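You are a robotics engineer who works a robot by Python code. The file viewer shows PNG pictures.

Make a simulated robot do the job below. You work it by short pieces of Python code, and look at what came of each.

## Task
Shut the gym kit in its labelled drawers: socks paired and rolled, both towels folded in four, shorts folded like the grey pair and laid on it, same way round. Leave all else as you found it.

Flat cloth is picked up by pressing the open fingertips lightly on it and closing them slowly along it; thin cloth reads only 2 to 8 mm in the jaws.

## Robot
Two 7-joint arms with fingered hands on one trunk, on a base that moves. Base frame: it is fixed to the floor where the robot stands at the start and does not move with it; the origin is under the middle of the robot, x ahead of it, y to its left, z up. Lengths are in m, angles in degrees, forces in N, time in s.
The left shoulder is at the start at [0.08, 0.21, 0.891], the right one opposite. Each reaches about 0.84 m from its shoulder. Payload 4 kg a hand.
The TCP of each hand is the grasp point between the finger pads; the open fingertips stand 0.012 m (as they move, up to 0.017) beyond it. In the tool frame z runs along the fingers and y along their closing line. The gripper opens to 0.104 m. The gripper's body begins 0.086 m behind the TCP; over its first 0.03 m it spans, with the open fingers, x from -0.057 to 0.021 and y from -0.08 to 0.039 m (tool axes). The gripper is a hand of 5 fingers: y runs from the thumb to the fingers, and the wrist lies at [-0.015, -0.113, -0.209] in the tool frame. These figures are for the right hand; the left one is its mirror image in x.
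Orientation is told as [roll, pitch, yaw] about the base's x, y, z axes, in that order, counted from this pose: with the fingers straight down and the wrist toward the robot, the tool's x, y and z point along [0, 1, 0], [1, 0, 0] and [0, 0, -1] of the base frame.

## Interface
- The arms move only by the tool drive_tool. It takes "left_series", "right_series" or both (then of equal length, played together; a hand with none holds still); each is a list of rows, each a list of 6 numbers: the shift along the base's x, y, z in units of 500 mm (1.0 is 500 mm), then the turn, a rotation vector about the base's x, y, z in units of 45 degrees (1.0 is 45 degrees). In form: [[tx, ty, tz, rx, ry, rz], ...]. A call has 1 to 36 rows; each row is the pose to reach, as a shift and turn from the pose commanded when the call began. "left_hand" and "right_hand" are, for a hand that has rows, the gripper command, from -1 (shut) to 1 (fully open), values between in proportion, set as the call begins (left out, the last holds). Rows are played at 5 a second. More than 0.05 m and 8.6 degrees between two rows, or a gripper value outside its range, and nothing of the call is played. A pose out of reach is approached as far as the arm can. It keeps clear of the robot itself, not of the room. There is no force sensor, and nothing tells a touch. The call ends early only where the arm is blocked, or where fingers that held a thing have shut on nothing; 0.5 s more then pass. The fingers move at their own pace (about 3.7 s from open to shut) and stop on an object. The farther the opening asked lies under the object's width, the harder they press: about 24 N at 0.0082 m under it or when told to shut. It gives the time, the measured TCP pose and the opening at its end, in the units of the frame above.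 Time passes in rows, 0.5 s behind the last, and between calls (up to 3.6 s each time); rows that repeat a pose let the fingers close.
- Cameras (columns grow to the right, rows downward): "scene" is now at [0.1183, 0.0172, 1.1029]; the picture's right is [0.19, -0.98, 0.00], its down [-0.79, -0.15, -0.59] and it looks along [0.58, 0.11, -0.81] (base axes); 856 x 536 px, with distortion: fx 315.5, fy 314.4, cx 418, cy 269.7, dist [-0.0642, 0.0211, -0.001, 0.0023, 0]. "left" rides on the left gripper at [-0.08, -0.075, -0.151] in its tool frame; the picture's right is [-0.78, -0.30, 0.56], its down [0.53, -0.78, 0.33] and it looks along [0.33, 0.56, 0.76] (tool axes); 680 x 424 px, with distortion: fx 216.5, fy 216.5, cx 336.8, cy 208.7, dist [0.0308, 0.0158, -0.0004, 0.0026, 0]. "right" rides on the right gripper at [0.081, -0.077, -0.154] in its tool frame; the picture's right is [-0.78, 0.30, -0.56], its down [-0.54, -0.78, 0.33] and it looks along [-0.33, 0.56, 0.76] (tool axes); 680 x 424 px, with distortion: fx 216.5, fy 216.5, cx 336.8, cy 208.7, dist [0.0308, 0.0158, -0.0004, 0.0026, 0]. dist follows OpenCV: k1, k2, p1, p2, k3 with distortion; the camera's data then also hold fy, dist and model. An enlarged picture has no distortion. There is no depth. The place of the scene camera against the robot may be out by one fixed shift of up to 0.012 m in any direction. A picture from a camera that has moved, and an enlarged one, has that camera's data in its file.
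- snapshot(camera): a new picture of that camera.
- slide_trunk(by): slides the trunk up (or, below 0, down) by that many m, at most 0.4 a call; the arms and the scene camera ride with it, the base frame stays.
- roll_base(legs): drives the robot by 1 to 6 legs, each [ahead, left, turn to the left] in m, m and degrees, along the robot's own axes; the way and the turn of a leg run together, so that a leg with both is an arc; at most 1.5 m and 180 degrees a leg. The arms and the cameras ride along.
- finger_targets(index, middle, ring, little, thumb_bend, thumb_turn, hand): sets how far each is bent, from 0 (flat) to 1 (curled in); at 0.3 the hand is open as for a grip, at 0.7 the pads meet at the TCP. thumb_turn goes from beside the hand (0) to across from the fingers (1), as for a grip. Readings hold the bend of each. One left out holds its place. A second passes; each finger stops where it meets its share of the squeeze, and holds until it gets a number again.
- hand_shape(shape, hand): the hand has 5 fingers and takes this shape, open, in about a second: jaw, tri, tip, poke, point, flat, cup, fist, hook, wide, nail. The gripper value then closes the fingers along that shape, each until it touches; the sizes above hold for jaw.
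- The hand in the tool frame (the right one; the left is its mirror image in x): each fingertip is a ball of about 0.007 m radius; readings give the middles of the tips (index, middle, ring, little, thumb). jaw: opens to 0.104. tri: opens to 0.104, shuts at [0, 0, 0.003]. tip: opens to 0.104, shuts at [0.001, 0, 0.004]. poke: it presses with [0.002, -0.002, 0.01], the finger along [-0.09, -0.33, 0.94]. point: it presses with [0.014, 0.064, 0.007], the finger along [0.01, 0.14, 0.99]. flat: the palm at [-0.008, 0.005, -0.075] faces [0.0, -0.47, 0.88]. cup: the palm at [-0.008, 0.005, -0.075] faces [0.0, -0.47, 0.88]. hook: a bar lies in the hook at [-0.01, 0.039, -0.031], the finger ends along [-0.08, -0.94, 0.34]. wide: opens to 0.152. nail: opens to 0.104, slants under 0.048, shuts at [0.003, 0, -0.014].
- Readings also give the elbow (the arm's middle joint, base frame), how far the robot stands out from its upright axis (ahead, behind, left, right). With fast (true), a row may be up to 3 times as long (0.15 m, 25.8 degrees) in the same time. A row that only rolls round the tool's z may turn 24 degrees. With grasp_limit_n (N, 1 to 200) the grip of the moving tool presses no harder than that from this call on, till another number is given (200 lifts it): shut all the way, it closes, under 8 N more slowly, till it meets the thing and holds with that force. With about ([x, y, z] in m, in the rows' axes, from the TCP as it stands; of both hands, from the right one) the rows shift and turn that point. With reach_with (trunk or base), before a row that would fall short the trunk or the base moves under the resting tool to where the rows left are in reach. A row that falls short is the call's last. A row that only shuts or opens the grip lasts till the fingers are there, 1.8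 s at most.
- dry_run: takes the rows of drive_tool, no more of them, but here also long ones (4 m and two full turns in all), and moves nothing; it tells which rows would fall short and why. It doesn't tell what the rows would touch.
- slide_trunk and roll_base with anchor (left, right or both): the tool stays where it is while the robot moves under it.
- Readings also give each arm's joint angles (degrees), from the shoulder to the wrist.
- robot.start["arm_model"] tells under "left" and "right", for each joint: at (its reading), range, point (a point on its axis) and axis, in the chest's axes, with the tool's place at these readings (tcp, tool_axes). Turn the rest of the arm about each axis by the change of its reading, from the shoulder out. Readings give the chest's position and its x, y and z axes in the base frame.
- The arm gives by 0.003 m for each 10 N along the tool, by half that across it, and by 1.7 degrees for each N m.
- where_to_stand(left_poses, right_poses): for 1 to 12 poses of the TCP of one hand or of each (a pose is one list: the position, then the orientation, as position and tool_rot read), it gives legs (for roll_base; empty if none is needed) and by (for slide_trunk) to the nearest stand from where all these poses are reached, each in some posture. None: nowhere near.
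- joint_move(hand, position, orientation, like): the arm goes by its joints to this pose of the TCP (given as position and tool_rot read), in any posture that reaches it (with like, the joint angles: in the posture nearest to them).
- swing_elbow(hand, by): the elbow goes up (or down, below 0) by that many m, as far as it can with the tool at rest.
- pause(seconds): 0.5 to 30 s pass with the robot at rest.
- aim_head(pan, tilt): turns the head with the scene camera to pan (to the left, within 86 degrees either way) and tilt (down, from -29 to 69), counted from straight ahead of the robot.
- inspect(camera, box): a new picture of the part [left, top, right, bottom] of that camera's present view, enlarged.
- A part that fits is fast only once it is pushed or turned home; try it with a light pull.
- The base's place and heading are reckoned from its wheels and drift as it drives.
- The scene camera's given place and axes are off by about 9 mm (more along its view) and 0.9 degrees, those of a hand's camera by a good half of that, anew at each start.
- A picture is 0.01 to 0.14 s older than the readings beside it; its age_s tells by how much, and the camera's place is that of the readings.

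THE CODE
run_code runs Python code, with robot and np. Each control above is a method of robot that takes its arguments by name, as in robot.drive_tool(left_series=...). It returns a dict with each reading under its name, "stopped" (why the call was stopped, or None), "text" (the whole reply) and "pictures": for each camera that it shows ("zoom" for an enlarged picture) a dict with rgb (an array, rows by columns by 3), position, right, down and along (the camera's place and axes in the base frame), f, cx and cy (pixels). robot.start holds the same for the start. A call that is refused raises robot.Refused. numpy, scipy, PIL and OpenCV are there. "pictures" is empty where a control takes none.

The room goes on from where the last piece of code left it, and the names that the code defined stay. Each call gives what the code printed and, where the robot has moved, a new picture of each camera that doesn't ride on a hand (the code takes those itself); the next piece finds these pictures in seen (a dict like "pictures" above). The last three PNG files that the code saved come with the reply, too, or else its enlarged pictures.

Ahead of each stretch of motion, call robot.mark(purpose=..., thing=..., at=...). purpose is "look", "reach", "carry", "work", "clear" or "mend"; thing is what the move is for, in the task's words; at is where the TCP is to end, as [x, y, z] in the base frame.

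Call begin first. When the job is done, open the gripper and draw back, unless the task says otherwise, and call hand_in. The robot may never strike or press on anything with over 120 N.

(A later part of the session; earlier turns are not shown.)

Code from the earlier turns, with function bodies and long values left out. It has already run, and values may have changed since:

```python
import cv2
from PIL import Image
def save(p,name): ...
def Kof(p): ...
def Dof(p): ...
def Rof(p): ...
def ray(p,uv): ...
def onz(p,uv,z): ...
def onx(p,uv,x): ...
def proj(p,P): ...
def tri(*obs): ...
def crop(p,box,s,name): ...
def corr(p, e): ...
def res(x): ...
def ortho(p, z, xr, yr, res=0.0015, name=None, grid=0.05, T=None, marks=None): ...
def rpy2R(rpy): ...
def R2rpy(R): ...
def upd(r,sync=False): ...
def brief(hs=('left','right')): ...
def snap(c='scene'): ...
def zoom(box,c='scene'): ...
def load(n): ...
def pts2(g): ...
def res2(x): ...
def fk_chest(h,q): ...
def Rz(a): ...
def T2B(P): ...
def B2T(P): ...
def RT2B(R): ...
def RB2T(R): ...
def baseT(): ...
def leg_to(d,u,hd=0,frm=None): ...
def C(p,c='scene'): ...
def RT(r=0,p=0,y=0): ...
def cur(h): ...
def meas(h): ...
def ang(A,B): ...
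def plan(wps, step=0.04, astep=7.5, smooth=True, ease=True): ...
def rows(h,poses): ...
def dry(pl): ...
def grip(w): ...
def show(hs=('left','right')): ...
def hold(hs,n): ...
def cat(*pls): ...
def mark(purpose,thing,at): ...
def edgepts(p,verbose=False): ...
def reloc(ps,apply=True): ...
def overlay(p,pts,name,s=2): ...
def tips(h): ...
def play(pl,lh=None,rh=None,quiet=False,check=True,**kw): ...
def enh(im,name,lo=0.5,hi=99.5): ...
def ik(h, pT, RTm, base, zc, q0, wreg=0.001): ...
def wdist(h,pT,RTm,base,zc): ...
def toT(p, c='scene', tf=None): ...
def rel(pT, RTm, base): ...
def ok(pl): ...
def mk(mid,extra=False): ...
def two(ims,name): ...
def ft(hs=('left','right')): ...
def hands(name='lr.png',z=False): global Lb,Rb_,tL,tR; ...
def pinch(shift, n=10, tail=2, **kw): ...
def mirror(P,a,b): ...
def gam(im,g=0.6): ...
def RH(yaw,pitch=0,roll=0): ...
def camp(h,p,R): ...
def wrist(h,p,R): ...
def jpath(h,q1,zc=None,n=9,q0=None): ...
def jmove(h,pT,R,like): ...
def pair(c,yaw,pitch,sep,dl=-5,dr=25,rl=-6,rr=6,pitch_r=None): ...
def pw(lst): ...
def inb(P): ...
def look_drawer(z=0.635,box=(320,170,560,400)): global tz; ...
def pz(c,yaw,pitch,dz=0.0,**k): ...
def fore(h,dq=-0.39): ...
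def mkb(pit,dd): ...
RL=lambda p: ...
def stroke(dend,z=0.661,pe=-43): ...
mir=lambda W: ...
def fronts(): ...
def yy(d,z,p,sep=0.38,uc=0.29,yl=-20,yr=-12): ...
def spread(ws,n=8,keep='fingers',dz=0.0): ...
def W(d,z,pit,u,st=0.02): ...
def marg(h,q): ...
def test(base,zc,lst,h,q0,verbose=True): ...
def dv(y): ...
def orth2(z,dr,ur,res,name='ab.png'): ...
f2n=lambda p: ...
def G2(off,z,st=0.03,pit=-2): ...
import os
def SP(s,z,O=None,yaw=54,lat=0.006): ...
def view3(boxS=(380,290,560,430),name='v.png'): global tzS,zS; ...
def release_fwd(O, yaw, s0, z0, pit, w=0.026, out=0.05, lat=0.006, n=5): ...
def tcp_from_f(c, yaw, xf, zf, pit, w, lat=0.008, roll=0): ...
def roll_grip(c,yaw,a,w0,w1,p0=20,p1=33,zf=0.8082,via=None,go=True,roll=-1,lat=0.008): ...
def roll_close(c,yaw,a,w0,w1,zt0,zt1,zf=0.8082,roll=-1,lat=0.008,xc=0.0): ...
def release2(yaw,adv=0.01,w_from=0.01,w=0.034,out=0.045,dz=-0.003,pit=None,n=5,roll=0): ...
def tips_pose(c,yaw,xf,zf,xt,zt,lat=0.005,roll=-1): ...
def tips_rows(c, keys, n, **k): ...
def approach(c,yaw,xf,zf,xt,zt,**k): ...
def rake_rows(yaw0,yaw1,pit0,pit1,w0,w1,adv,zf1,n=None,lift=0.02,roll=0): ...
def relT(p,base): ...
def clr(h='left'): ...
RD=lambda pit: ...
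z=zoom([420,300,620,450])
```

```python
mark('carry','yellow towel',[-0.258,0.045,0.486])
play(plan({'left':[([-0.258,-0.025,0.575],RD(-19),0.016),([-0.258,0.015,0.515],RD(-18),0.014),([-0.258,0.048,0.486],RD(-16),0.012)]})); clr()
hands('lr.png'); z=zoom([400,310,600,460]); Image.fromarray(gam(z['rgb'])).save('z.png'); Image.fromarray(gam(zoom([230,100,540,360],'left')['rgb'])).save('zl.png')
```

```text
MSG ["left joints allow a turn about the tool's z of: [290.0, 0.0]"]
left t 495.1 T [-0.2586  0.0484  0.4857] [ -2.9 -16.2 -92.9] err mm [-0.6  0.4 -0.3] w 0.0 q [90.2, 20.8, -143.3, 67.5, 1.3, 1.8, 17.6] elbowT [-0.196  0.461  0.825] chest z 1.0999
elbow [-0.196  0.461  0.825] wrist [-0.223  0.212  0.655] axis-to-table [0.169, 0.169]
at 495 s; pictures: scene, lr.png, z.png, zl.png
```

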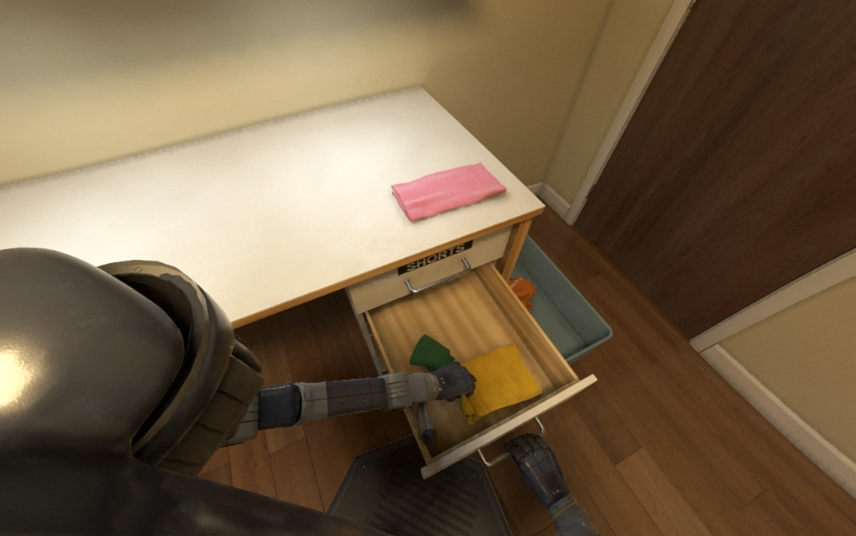

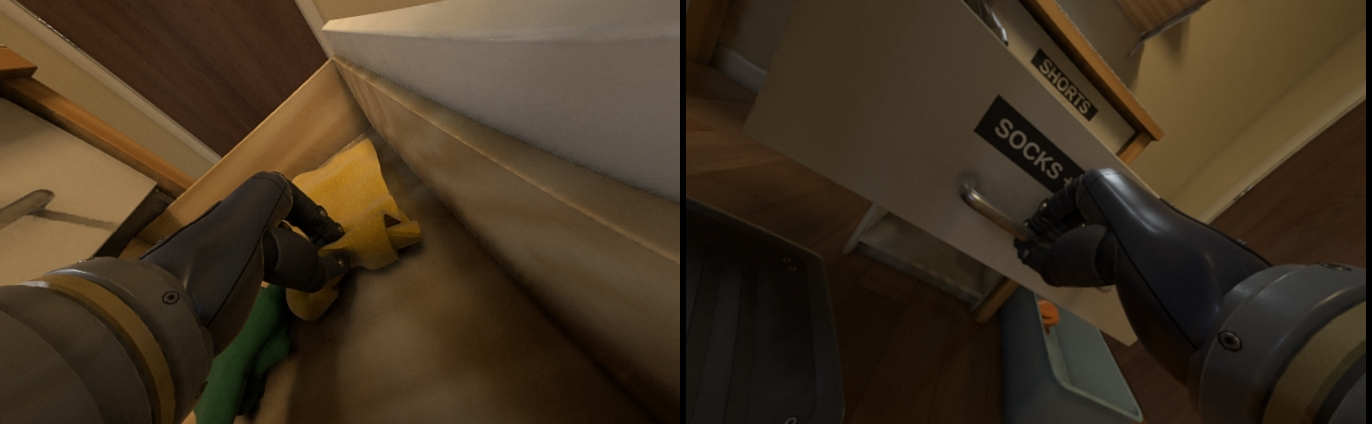

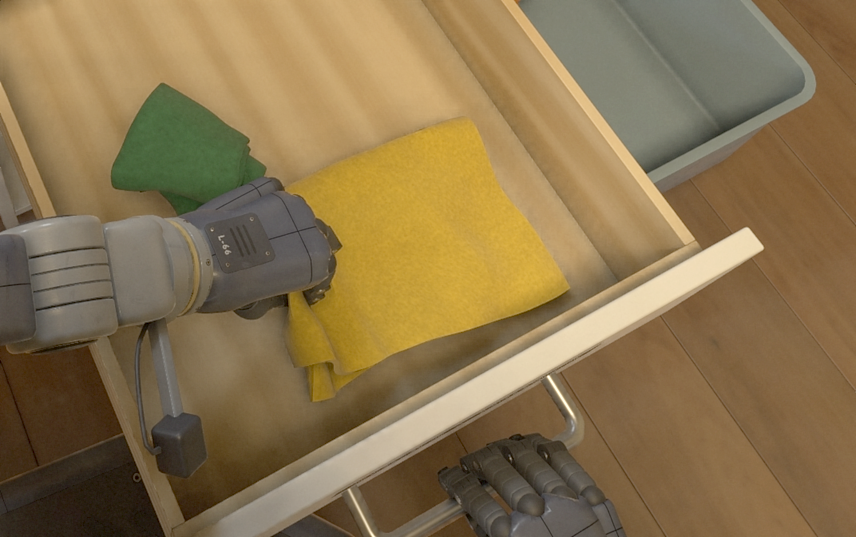

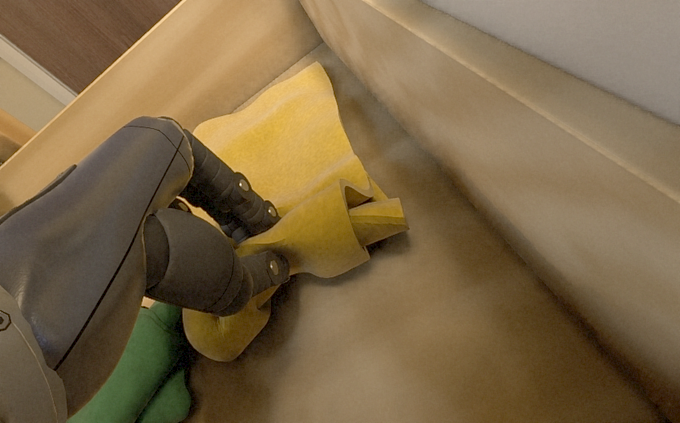

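```python
mark('clear','yellow towel',[-0.24,0.06,0.60])
p,R=cur('left'); n=7; rows_=[(p+np.array([0.001,0.02,0.002])*(i+1)/n,RD(-16+8*(i+1)/n)) for i in range(n)]
play({'left':rows_},lh=0.045,quiet=True); ft(['left'])
Image.fromarray(gam(zoom([230,100,540,360],'left')['rgb'])).save('zl0.png')
p,R=cur('left')
play(plan({'left':[(p+[0,0.008,0.025],RD(-6),0.01),(p+[0.01,-0.02,0.13],RH(-90,-8,0),0.035)]})); clr()
hands('lr.png'); z=zoom([400,310,600,460]); Image.fromarray(gam(z['rgb'])).save('z.png'); Image.fromarray(gam(zoom([250,130,560,390],'left')['rgb'])).save('zl.png')
```

```text
MSG ["left joints allow a turn about the tool's z of: [300.0, 0.0]"]
left tips [[-0.2654, 0.0387, 0.4878], [-0.2489, 0.0385, 0.4876], [-0.2318, 0.0371, 0.4907], [-0.2155, 0.0356, 0.502], [-0.2561, 0.0987, 0.4801]] bend [0.52, 0.52, 0.53, 0.53, 0.53, 1.0]
MSG ["left joints allow a turn about the tool's z of: [50.0, -190.0]"]
left t 498.8 T [-0.2469  0.0493  0.6179] [  0.1  -7.8 -90.1] err mm [ 0.1  1.3 -0.1] w 0.045 q [85.1, 30.6, -138.7, 102.0, 2.9, -35.9, 23.9] elbowT [-0.154  0.479  0.85 ] chest z 1.1007
elbow [-0.154  0.479  0.85 ] wrist [-0.232  0.189  0.809] axis-to-table [0.134, 0.134]
at 499 s; pictures: scene, lr.png, z.png, zl.png
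```

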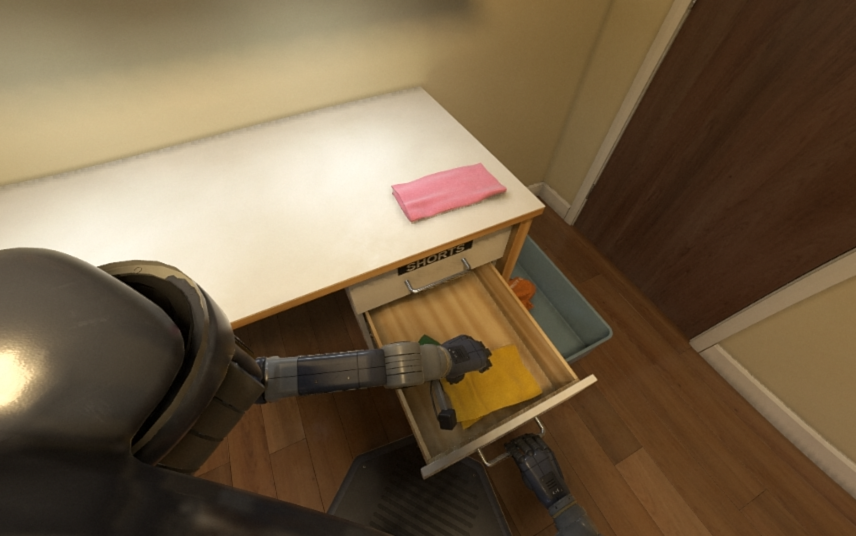

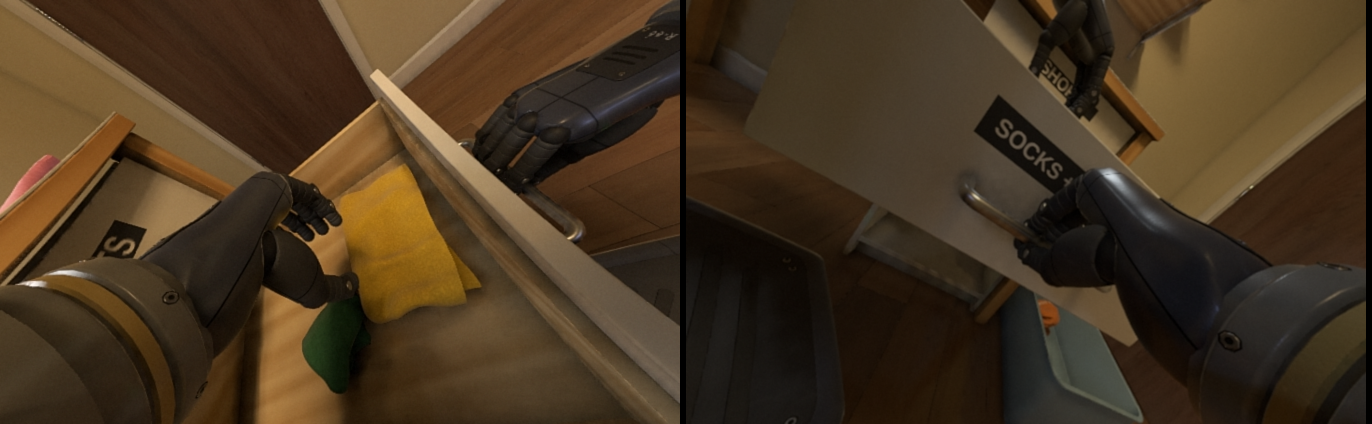

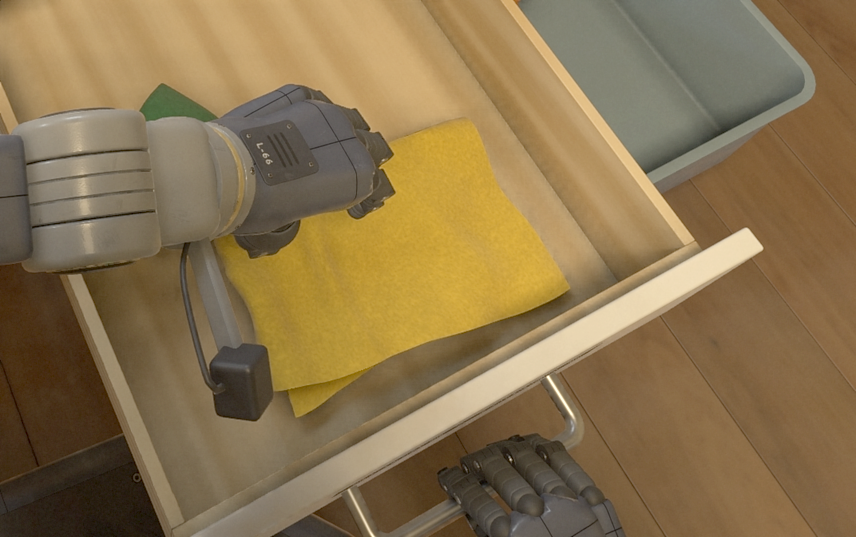

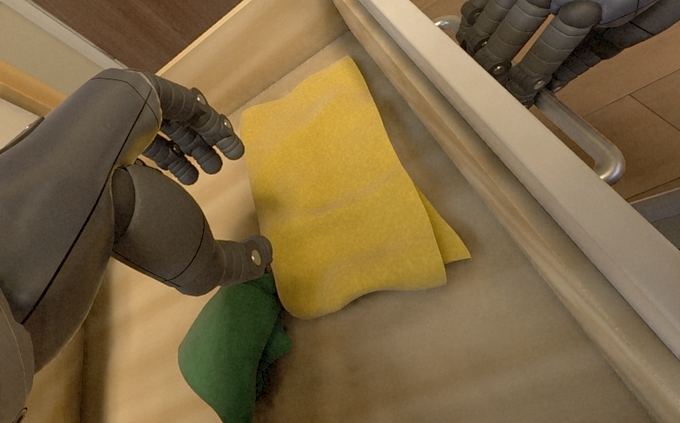

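```python
zl=zoom([290,140,520,350],'left'); tzl=toT(zl,'left'); zl['rgb']=gam(zl['rgb']); tzl['rgb']=zl['rgb']
ortho(tzl,0.465,(-0.38,-0.14),(-0.21,0.14),0.0005,'a.png',grid=0.02)
tz=toT(z); tz['rgb']=gam(z['rgb']); ortho(tz,0.465,(-0.38,-0.14),(-0.21,0.14),0.0005,'b.png',grid=0.02)
two([np.array(Image.open('a.png')),np.array(Image.open('b.png'))],'ab.png'); os.remove('a.png'); os.remove('b.png')
zz=zoom([470,350,560,430]); im=np.asarray(zz['rgb']).astype(float); Image.fromarray(np.clip(255*(im/im.max())**0.55,0,255).astype(np.uint8)).save('z.png')
```

```text
at 499 s; pictures: ab.png, z.png
```

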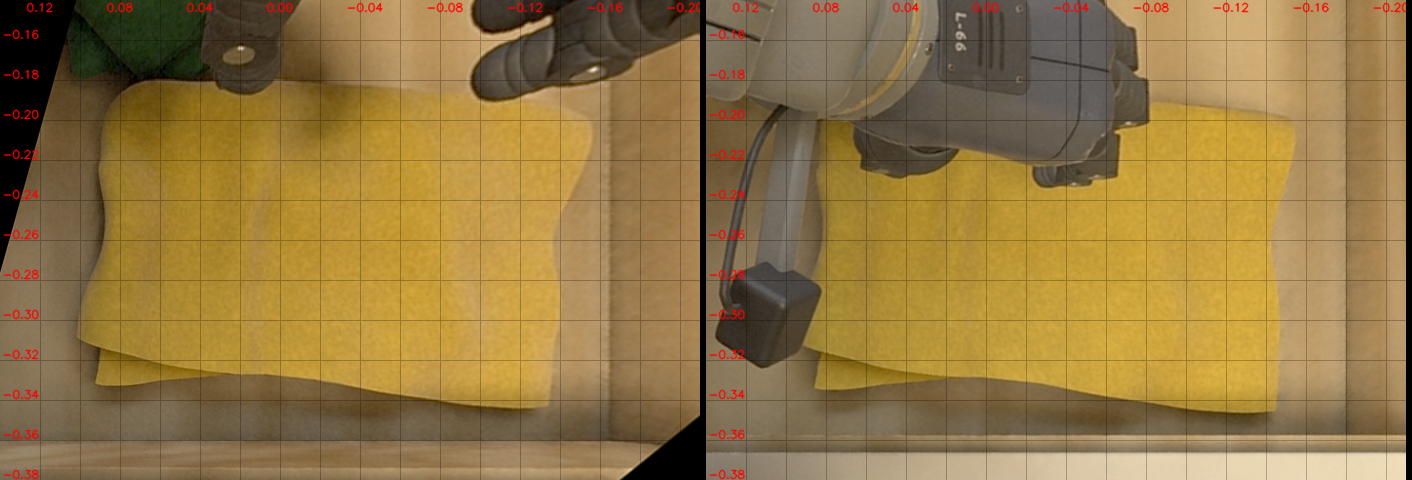

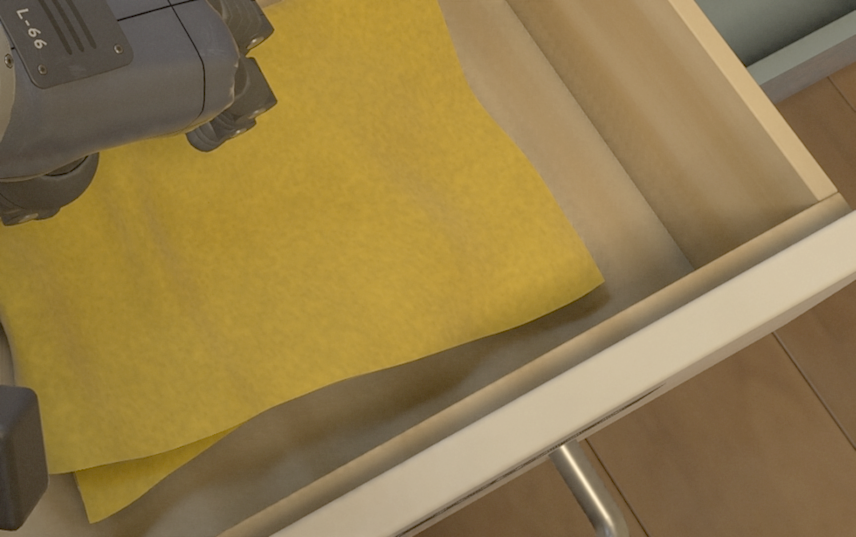

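```python
def hp(im,s1=1.0,s2=6):
    g=im.astype(np.float32).mean(2); return (cv2.GaussianBlur(g,(0,0),s1)-cv2.GaussianBlur(g,(0,0),s2))/(cv2.GaussianBlur(g,(0,0),s2)+5)
def sweep(A,B,dr,ur,zs,res=0.0006,win=17,shifts=(-0.004,-0.003,-0.002,-0.001,0,0.001,0.002,0.003,0.004),ax=0):
    best=None
    for sh in shifts:
        T_=(lambda P,sh=sh: P+np.eye(3)[ax]*sh); vol=[]
        for zz in zs:
            a=hp(ortho(A,zz,dr,ur,res,grid=0)); b=hp(ortho(B,zz,dr,ur,res,grid=0,T=T_)); f=lambda x: cv2.GaussianBlur(x,(0,0),win/2)
            vol.append(f(a*b)/np.sqrt(f(a*a)*f(b*b)+1e-12))
        vol=np.array(vol); sc=np.median(vol.max(0))
        if best is None or sc>best[0]: best=(sc,sh,vol)
    print('score',best[0],'shift',best[1]); return zs[best[2].argmax(0)],best[2].max(0)
ZA=toT(zoom([330,150,470,290],'left'),'left'); ZB=toT(zoom([460,335,560,425]))
zs=np.arange(0.44,0.50,0.001); dr=(-0.35,-0.19); ur=(-0.16,0.02)
Hm,Cm=sweep(ZA,ZB,dr,ur,zs)
for d in (-0.22,-0.25,-0.28,-0.30,-0.32):
    r=int((dr[1]-d)/0.0006); print(d,[ (int(Hm[r,int((ur[1]-u)/0.0006)]*1000) if Cm[r,int((ur[1]-u)/0.0006)]>0.3 else None) for u in np.arange(0.01,-0.15,-0.01)])
vis=cv2.applyColorMap(np.clip((Hm-0.445)/0.04*255,0,255).astype(np.uint8),cv2.COLORMAP_JET)[...,::-1]*(Cm>0.3)[...,None]
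Image.fromarray(vis.astype(np.uint8)).resize((vis.shape[1]*2,vis.shape[0]*2),0).save('h.png')
```

```text
score 0.53644204 shift -0.002
-0.22 [None, 499, None, None, None, None, None, None, None, None, None, None, None, None, None, 483]
-0.25 [None, None, None, None, None, 458, 458, 466, 467, 470, 468, 466, 463, 460, 458, 481]
-0.28 [442, 442, 443, 446, 447, 448, 451, 451, 456, 459, 461, 458, 455, 454, 453, 453]
-0.3 [441, 441, 442, 445, 447, 449, 449, 451, 452, 454, 457, 457, 454, 452, 451, 451]
-0.32 [479, 493, 487, 470, 465, 474, 472, 451, 451, 451, 450, 452, 451, 449, 449, 449]
at 499 s; pictures: h.png
```

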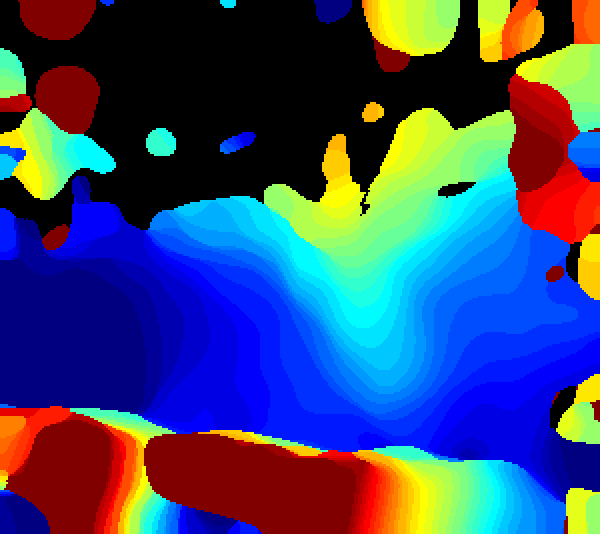

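```python
RF=RH(-92,-12,-1); f0=np.array([-0.246,0.036,0.4685]); w0=0.052
PF=f0-RF@np.array([0.0,w0/2+0.007,0.004]); print(PF,(PF+RF@np.array([0,-w0/2-0.007,0.003])),camp('left',PF,RF))
PF2=f0-RF@np.array([0.0,0.004+0.007,0.004])
app=[(PF+[0,0,0.035],RF,0.03),(PF,RF,0.01)]
print(ok(plan({'left':app+[(PF2,RF),([-0.25,0.03,0.6],RH(-92,-5,-1)),([-0.255,0.07,0.70],RH(-92,-3,-1)),([-0.255,0.04,0.63],RH(-92,5,-1)),([-0.255,-0.05,0.52],RH(-92,22,-1)),([-0.255,-0.09,0.485],RH(-92,28,-1))]})))
```

```text
[-0.2448  0.0691  0.4656] [-0.2437  0.1007  0.4558] [-0.3184  0.1779  0.5998]
22 rows: every row is in reach
at 499 s; pictures: scene
```

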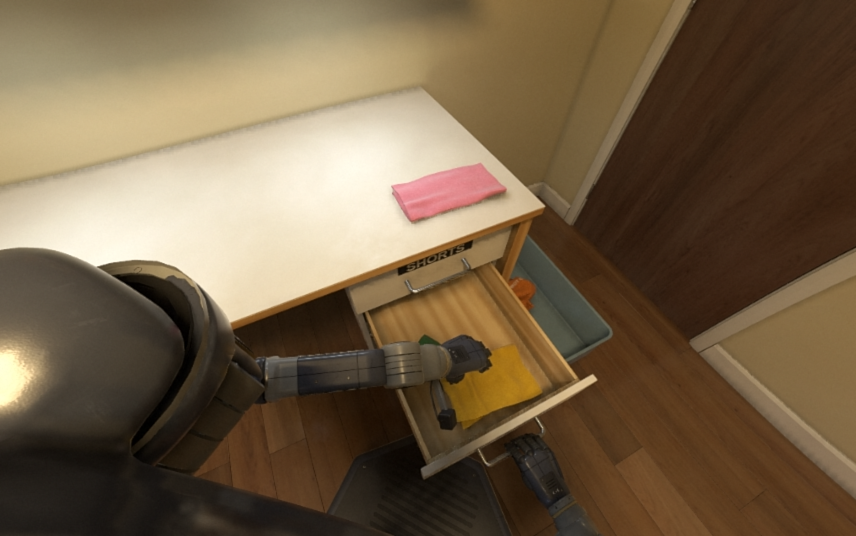

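```python
mark('mend','yellow towel',PF2)
play(plan({'left':app}),lh=w0); ft(['left'])
Image.fromarray(gam(zoom([230,140,500,360],'left')['rgb'])).save('zl0.png')
pinch({'left':PF2-PF},n=9,tail=2); ft(['left'])
Image.fromarray(gam(zoom([230,140,500,360],'left')['rgb'])).save('zl.png')
z=zoom([400,310,600,460]); Image.fromarray(gam(z['rgb'])).save('z.png')
```

```text
MSG ["left joints allow a turn about the tool's z of: [290.0, 0.0]"]
left t 501.1 T [-0.2454  0.0694  0.4674] [ -1.  -12.1 -91.9] err mm [-0.6  0.3  1.8] w 0.0513 q [93.8, 20.8, -145.2, 66.3, -12.8, -0.9, 29.8] elbowT [-0.202  0.465  0.826] chest z 1.1008
left tips [[-0.2528, 0.0364, 0.4699], [-0.2354, 0.0359, 0.4707], [-0.2198, 0.0358, 0.474], [-0.2042, 0.0353, 0.4863], [-0.2439, 0.1021, 0.4572]] bend [0.5, 0.5, 0.5, 0.5, 0.5, 1.0]
MSG ["left joints allow a turn about the tool's z of: [290.0, 0.0]"]
left t 504.1 T [-0.2463  0.0475  0.4726] [ -1.  -12.3 -92.1] err mm [-0.8 -0.1  2.5] w 0.0 q [85.0, 19.5, -138.2, 65.5, -11.4, -2.7, 30.2] elbowT [-0.196  0.449  0.823] chest z 1.1007
left tips [[-0.2539, 0.0431, 0.4694], [-0.2369, 0.0406, 0.4701], [-0.2188, 0.0451, 0.4727], [-0.2038, 0.0467, 0.4841], [-0.2457, 0.0622, 0.4657]] bend [0.68, 0.7, 0.71, 0.72, 0.66, 1.0]
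at 504 s; pictures: scene, zl0.png, zl.png, z.png
```

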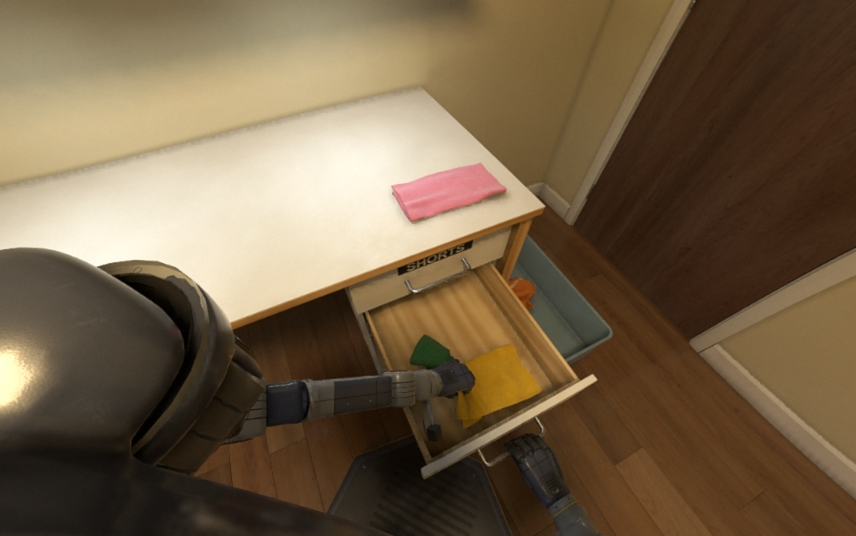

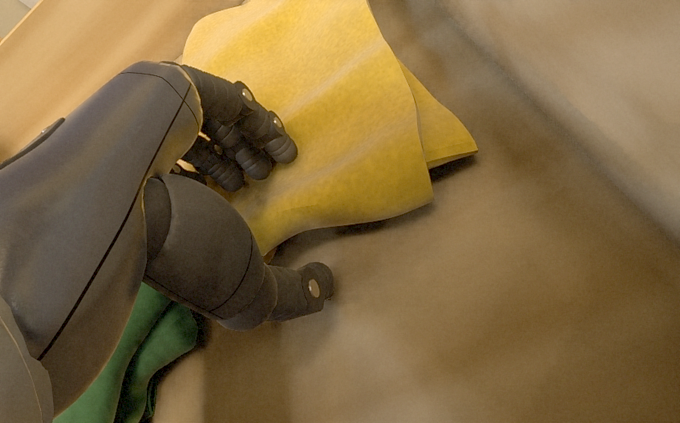

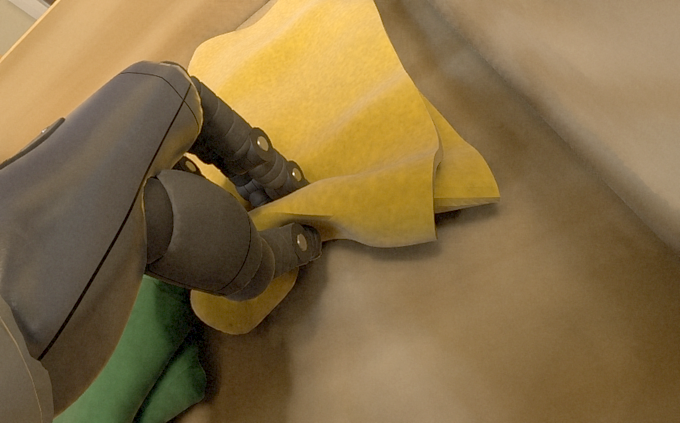

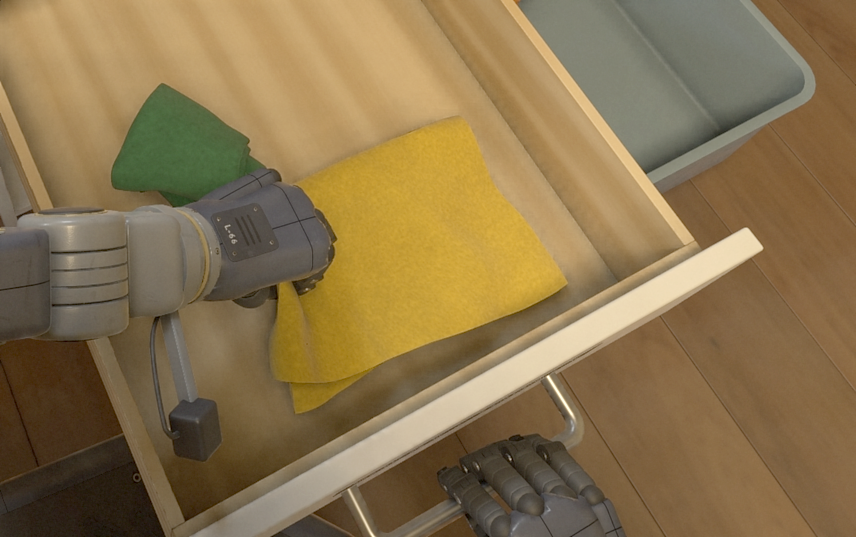

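```python
show()
```

```text
left t 504.1 T [-0.2463  0.0475  0.4726] [ -1.  -12.3 -92.1] err mm [-0.8 -0.1  2.5] w 0.0 q [85.0, 19.5, -138.2, 65.5, -11.4, -2.7, 30.2] elbowT [-0.196  0.449  0.823] chest z 1.1007
right t 504.1 T [-0.4146  0.0127  0.4819] [ -0.3 -40.    0.5] err mm [ 1.   0.5 -2.3] w 0.0 q [-24.2, -16.2, 33.3, 43.4, 114.7, -70.5, -148.8] elbowT [-0.69   0.158  0.817] chest z 1.1007
at 504 s; pictures: none, as the robot has not moved
```

```python
s=snap(); Image.fromarray(s['rgb']).save('s.png')
z=zoom([340,260,560,440]); Image.fromarray(gam(z['rgb'])).save('z.png')
l=snap('left'); Image.fromarray(gam(l['rgb'])).resize((1020,636)).save('l.png')
```

```text
at 504 s; pictures: s.png, z.png, l.png
```

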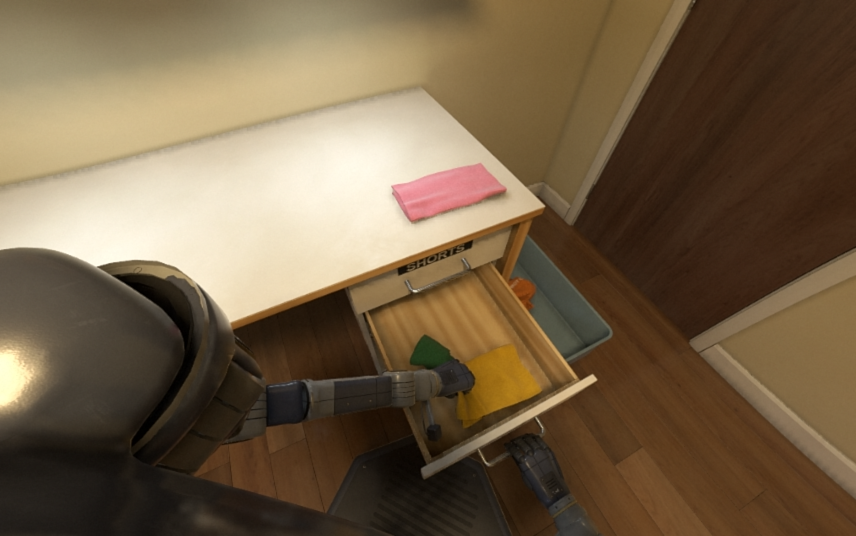

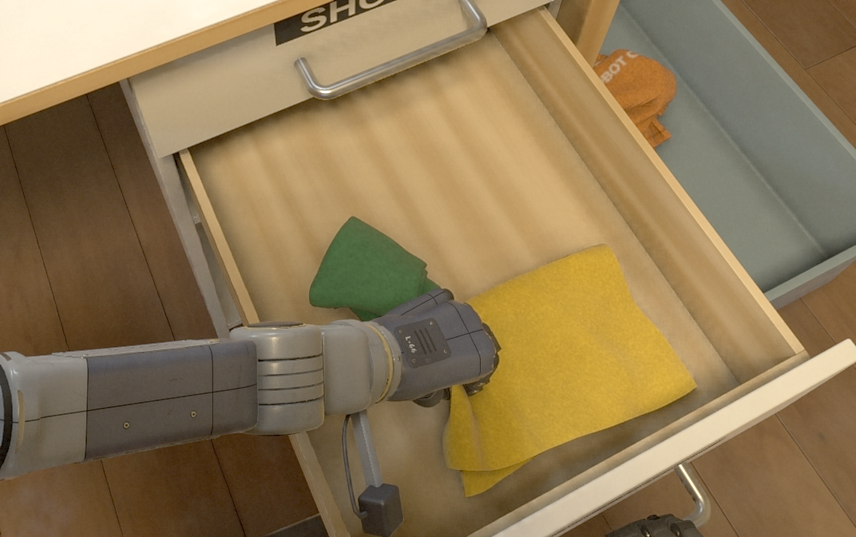

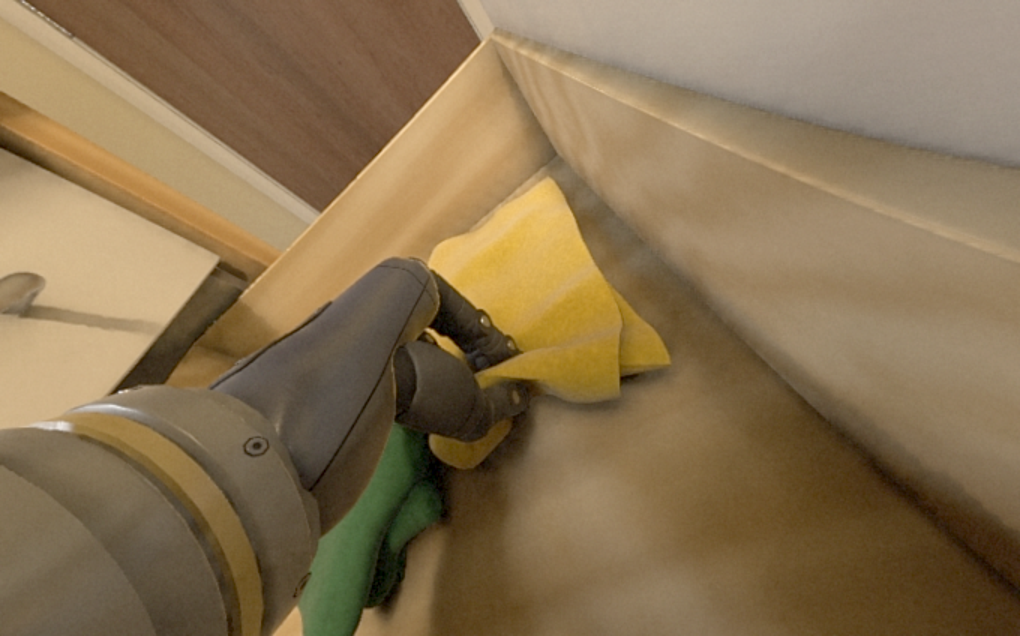

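```python
mark('mend','yellow towel',(-0.25,0.03,0.60))
pl=plan({'left':[((-0.25,0.03,0.60),RH(-92,-5,-1))]},0.022)
print(ok(pl)); play(pl); clr()
z=zoom([340,260,560,440]); Image.fromarray(gam(z['rgb'])).save('z.png')
l=snap('left'); Image.fromarray(gam(l['rgb'])).resize((1020,636)).save('l.png')
r=snap('right'); Image.fromarray(gam(r['rgb'])).resize((1020,636)).save('r.png')
```

```text
7 rows: every row is in reach
MSG ["left joints allow a turn about the tool's z of: [50.0, -160.0]"]
left t 506.2 T [-0.2501  0.0304  0.5996] [ -0.7  -5.1 -92.1] err mm [-0.1  0.4 -0.4] w 0.0 q [65.2, 33.9, -128.1, 95.7, 6.3, -36.0, 31.6] elbowT [-0.115  0.434  0.859] chest z 1.1009
elbow [-0.115  0.434  0.859] wrist [-0.227  0.16   0.798] axis-to-table [0.104, 0.104]
at 506 s; pictures: scene, z.png, l.png, r.png
```

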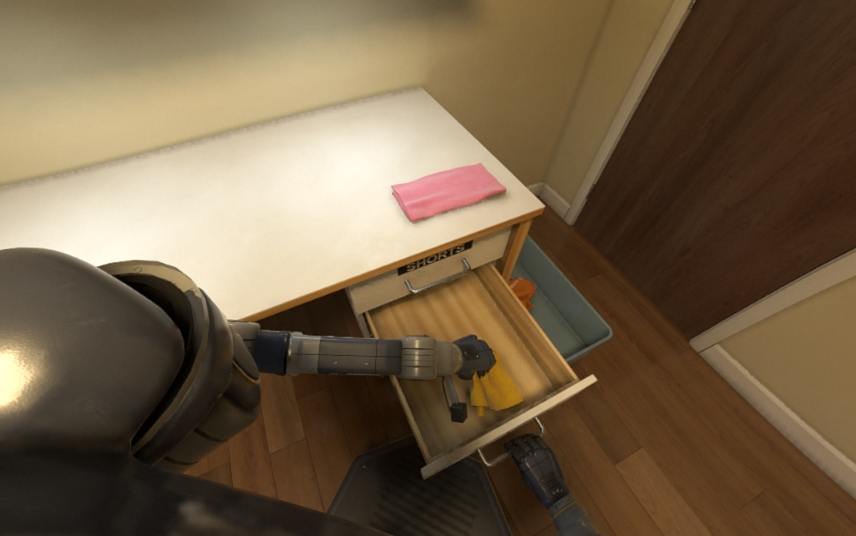

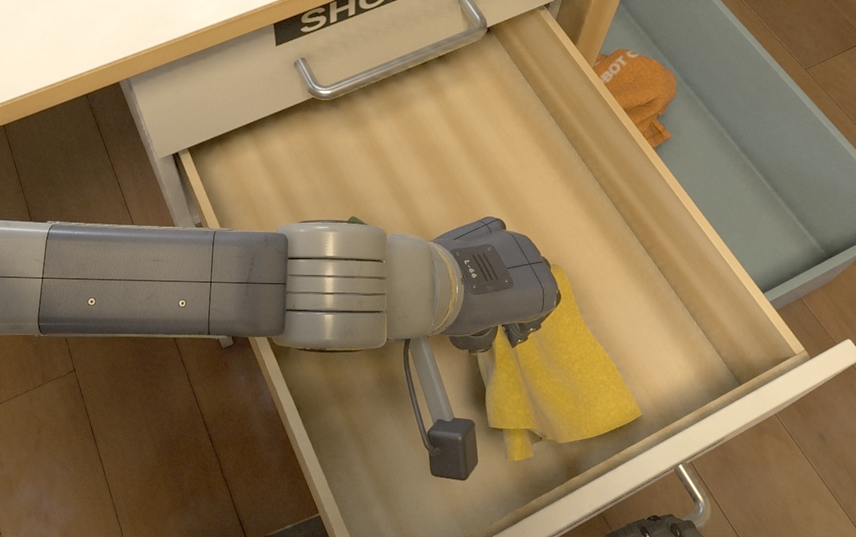

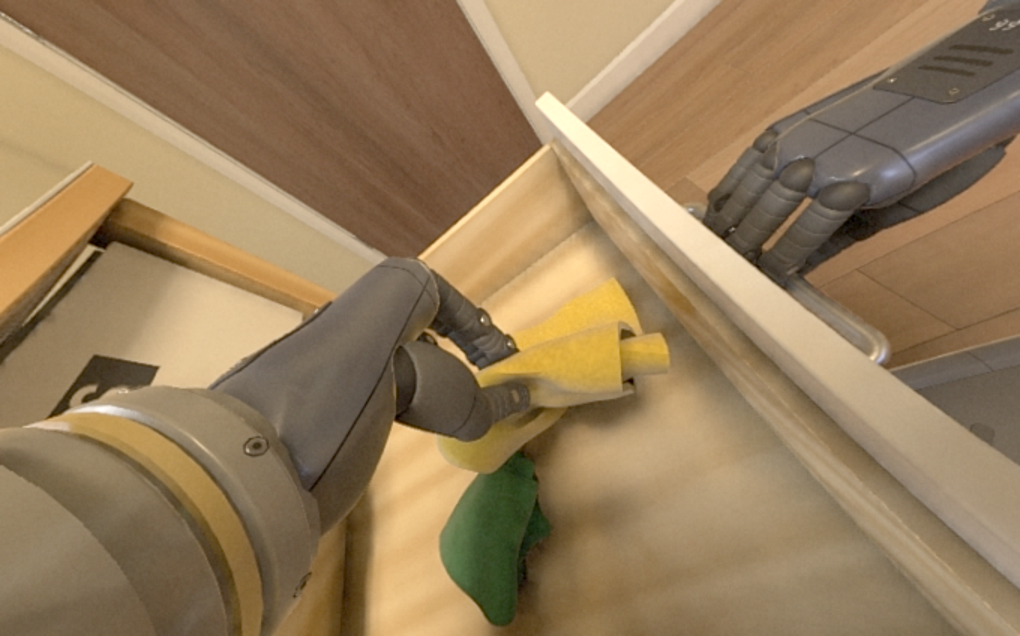

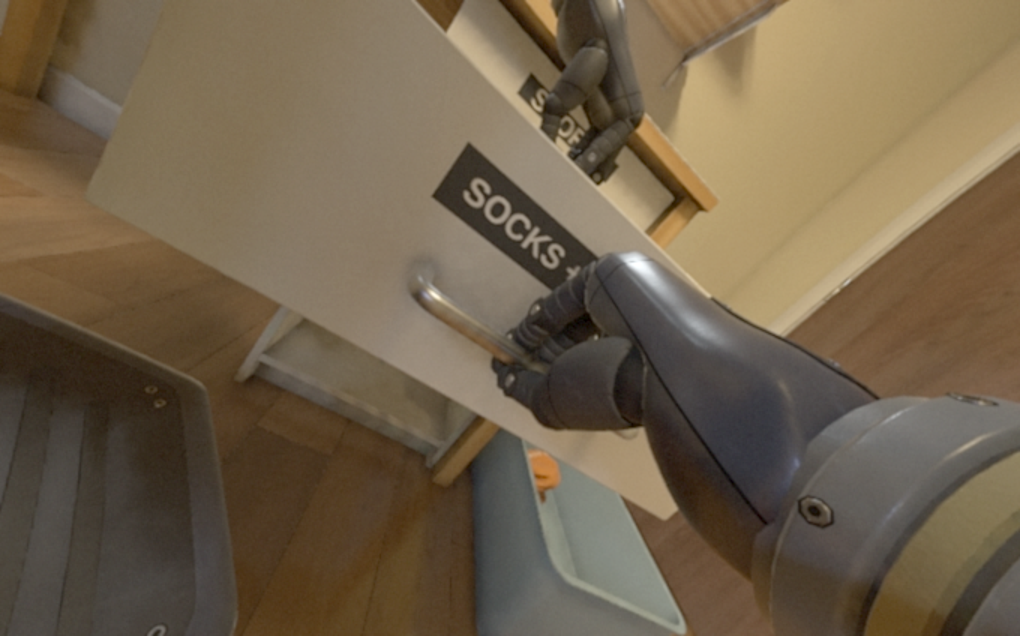

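```python
mark('mend','yellow towel',(-0.255,0.065,0.70))
pl=plan({'left':[((-0.255,0.065,0.70),RH(-92,-5,-1))]},0.022)
print(ok(pl)); play(pl); clr()
z=zoom([380,280,560,440]); Image.fromarray(gam(z['rgb'])).save('z.png')
l=snap('left'); lz=zoom([270,140,520,340],'left'); Image.fromarray(gam(lz['rgb'])).save('l.png')
r=snap('right'); Image.fromarray(gam(r['rgb'])).resize((1020,636)).save('r.png')
```

```text
6 rows: every row is in reach
MSG ["left joints allow a turn about the tool's z of: [50.0, -200.0]"]
left t 508.3 T [-0.2553  0.0661  0.6998] [ -0.8  -5.1 -92.1] err mm [-0.3  1.1 -0.2] w 0.0 q [70.2, 43.0, -129.3, 118.5, 10.9, -50.7, 33.2] elbowT [-0.087  0.461  0.89 ] chest z 1.1009
elbow [-0.087  0.461  0.89 ] wrist [-0.232  0.195  0.898] axis-to-table [0.107, 0.107]
at 509 s; pictures: scene, z.png, l.png, r.png
```

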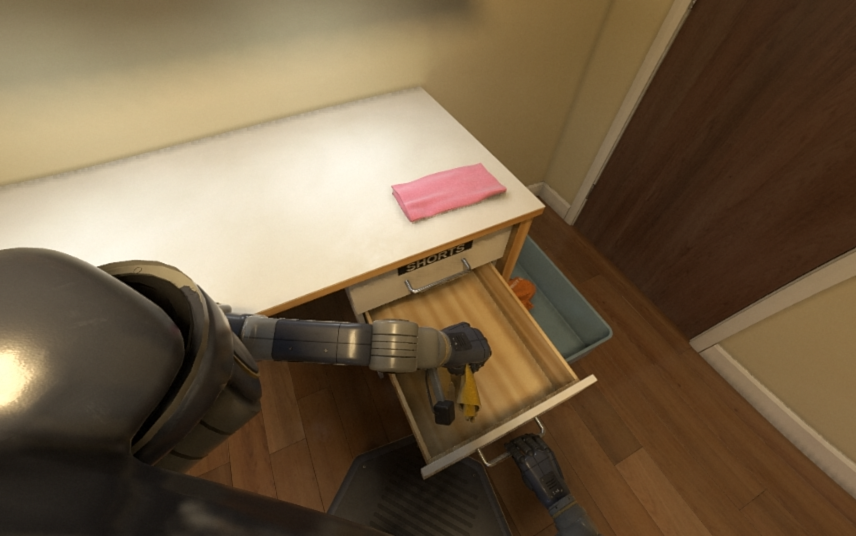

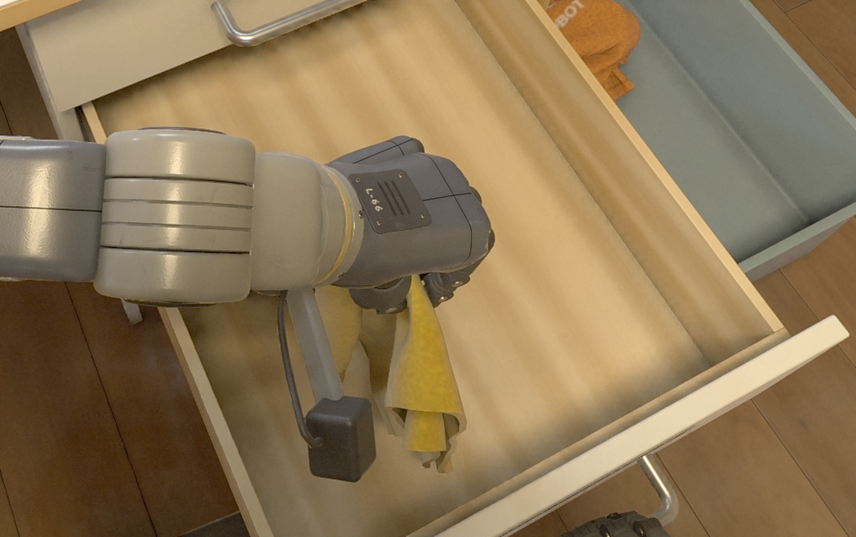

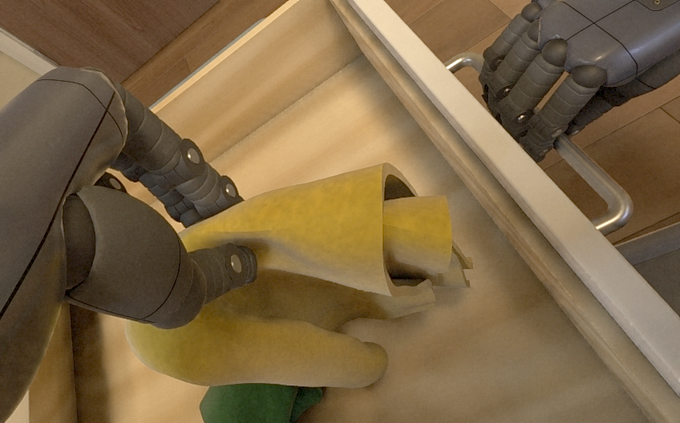

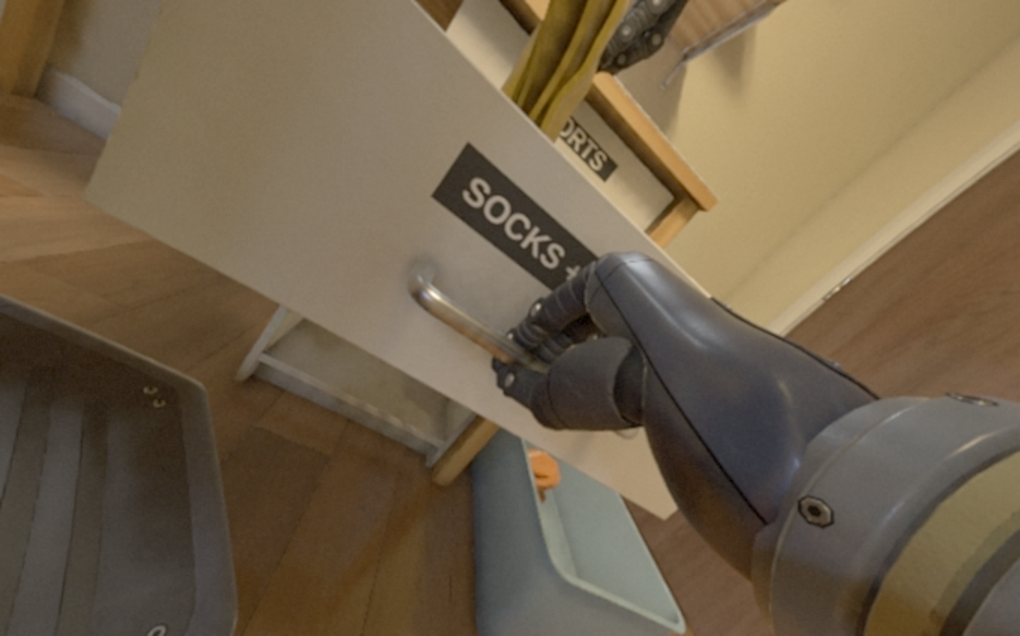

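```python
z=zoom([445,385,495,430]); Image.fromarray(gam(z['rgb'])).save('z.png')
lz=zoom([385,195,465,295],'left'); Image.fromarray(gam(lz['rgb'],0.55)).save('l.png')
print(z['rgb'].shape,lz['rgb'].shape)
tz=toT(z,'scene'); tl=toT(lz,'left')
```

```text
(537, 856, 3) (423, 680, 3)
at 512 s; pictures: z.png, l.png
```

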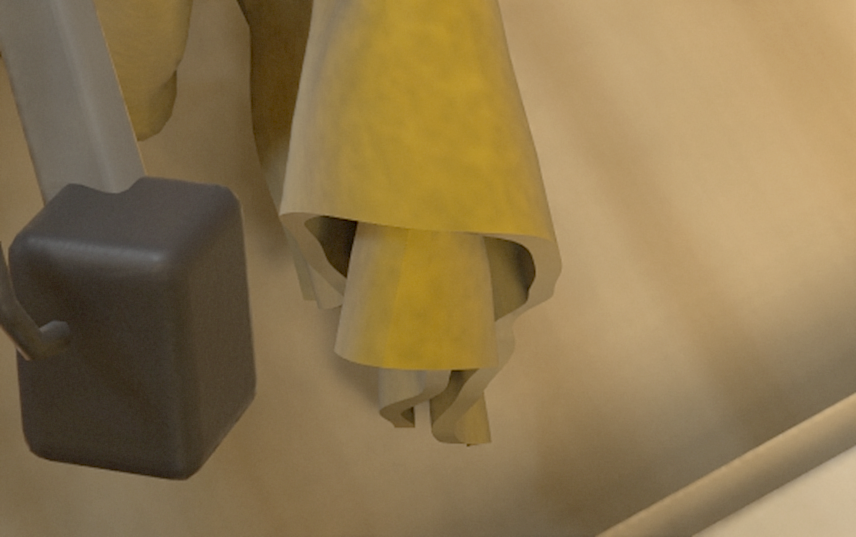

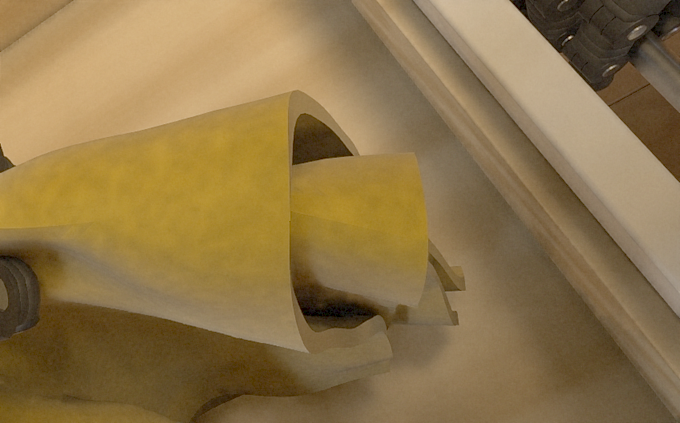

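```python
for nm,a,b in [('F outer',(488,442),(464,289)),('F inner',(410,426),(456,323)),('T outer',(305,298),(390,370)),('T outer b',(320,307),(392,360)),('T inner',(340,305),(403,318)),('apex outer',(400,228),(290,170)),('apex inner',(420,368),(425,215))]:
    print(nm,tri((tz,a),(tl,b)))
print(meas('left')[0])
Image.fromarray(gam(zoom([310,225,450,330],'left')['rgb'],0.5)).save('l2.png')
```

```text
F outer (array([-0.3249,  0.0291,  0.35  ]), [0.0033, 0.0033])
F inner (array([-0.3146,  0.0468,  0.3679]), [0.0018, 0.0018])
T outer (array([-0.2802,  0.0572,  0.3832]), [0.0004, 0.0004])
T outer b (array([-0.2858,  0.0586,  0.403 ]), [0.0001, 0.0001])
T inner (array([-0.3104,  0.0864,  0.5601]), [0.0032, 0.0032])
apex outer (array([-0.3221,  0.1   ,  0.7093]), [0.0012, 0.0012])
apex inner (array([-0.3348,  0.0962,  0.6515]), [0.0015, 0.0015])
[-0.2553  0.0661  0.6998]
at 512 s; pictures: l2.png
```

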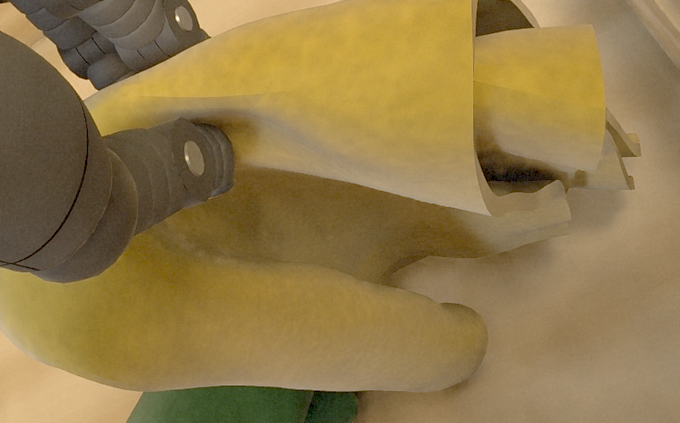

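```python
ts=toT(s,'scene')
ortho(ts,0.456,(-0.38,-0.10),(-0.2,0.2),0.0005,'o.png',0.02)
tr=toT(r,'right'); print(tr['position'], toT(l,'left')['position'], ts['position'])
for zz in (0.58,0.60,0.62,0.64,0.66,0.7): print(zz,proj(tr,[(-0.32,0.07,zz),(-0.19,0.07,zz)]).round(0))
```

```text
[-0.5766  0.0916  0.5465] [-0.3387  0.1691  0.8569] [-0.4046  0.2315  1.3101]
0.58 [[342. 109.]
 [330. 113.]]
0.6 [[354.  92.]
 [338. 102.]]
0.62 [[366.  75.]
 [346.  91.]]
0.64 [[379.  56.]
 [354.  80.]]
0.66 [[393.  37.]
 [362.  68.]]
0.7 [[424.  -7.]
 [380.  42.]]
at 512 s; pictures: o.png
```

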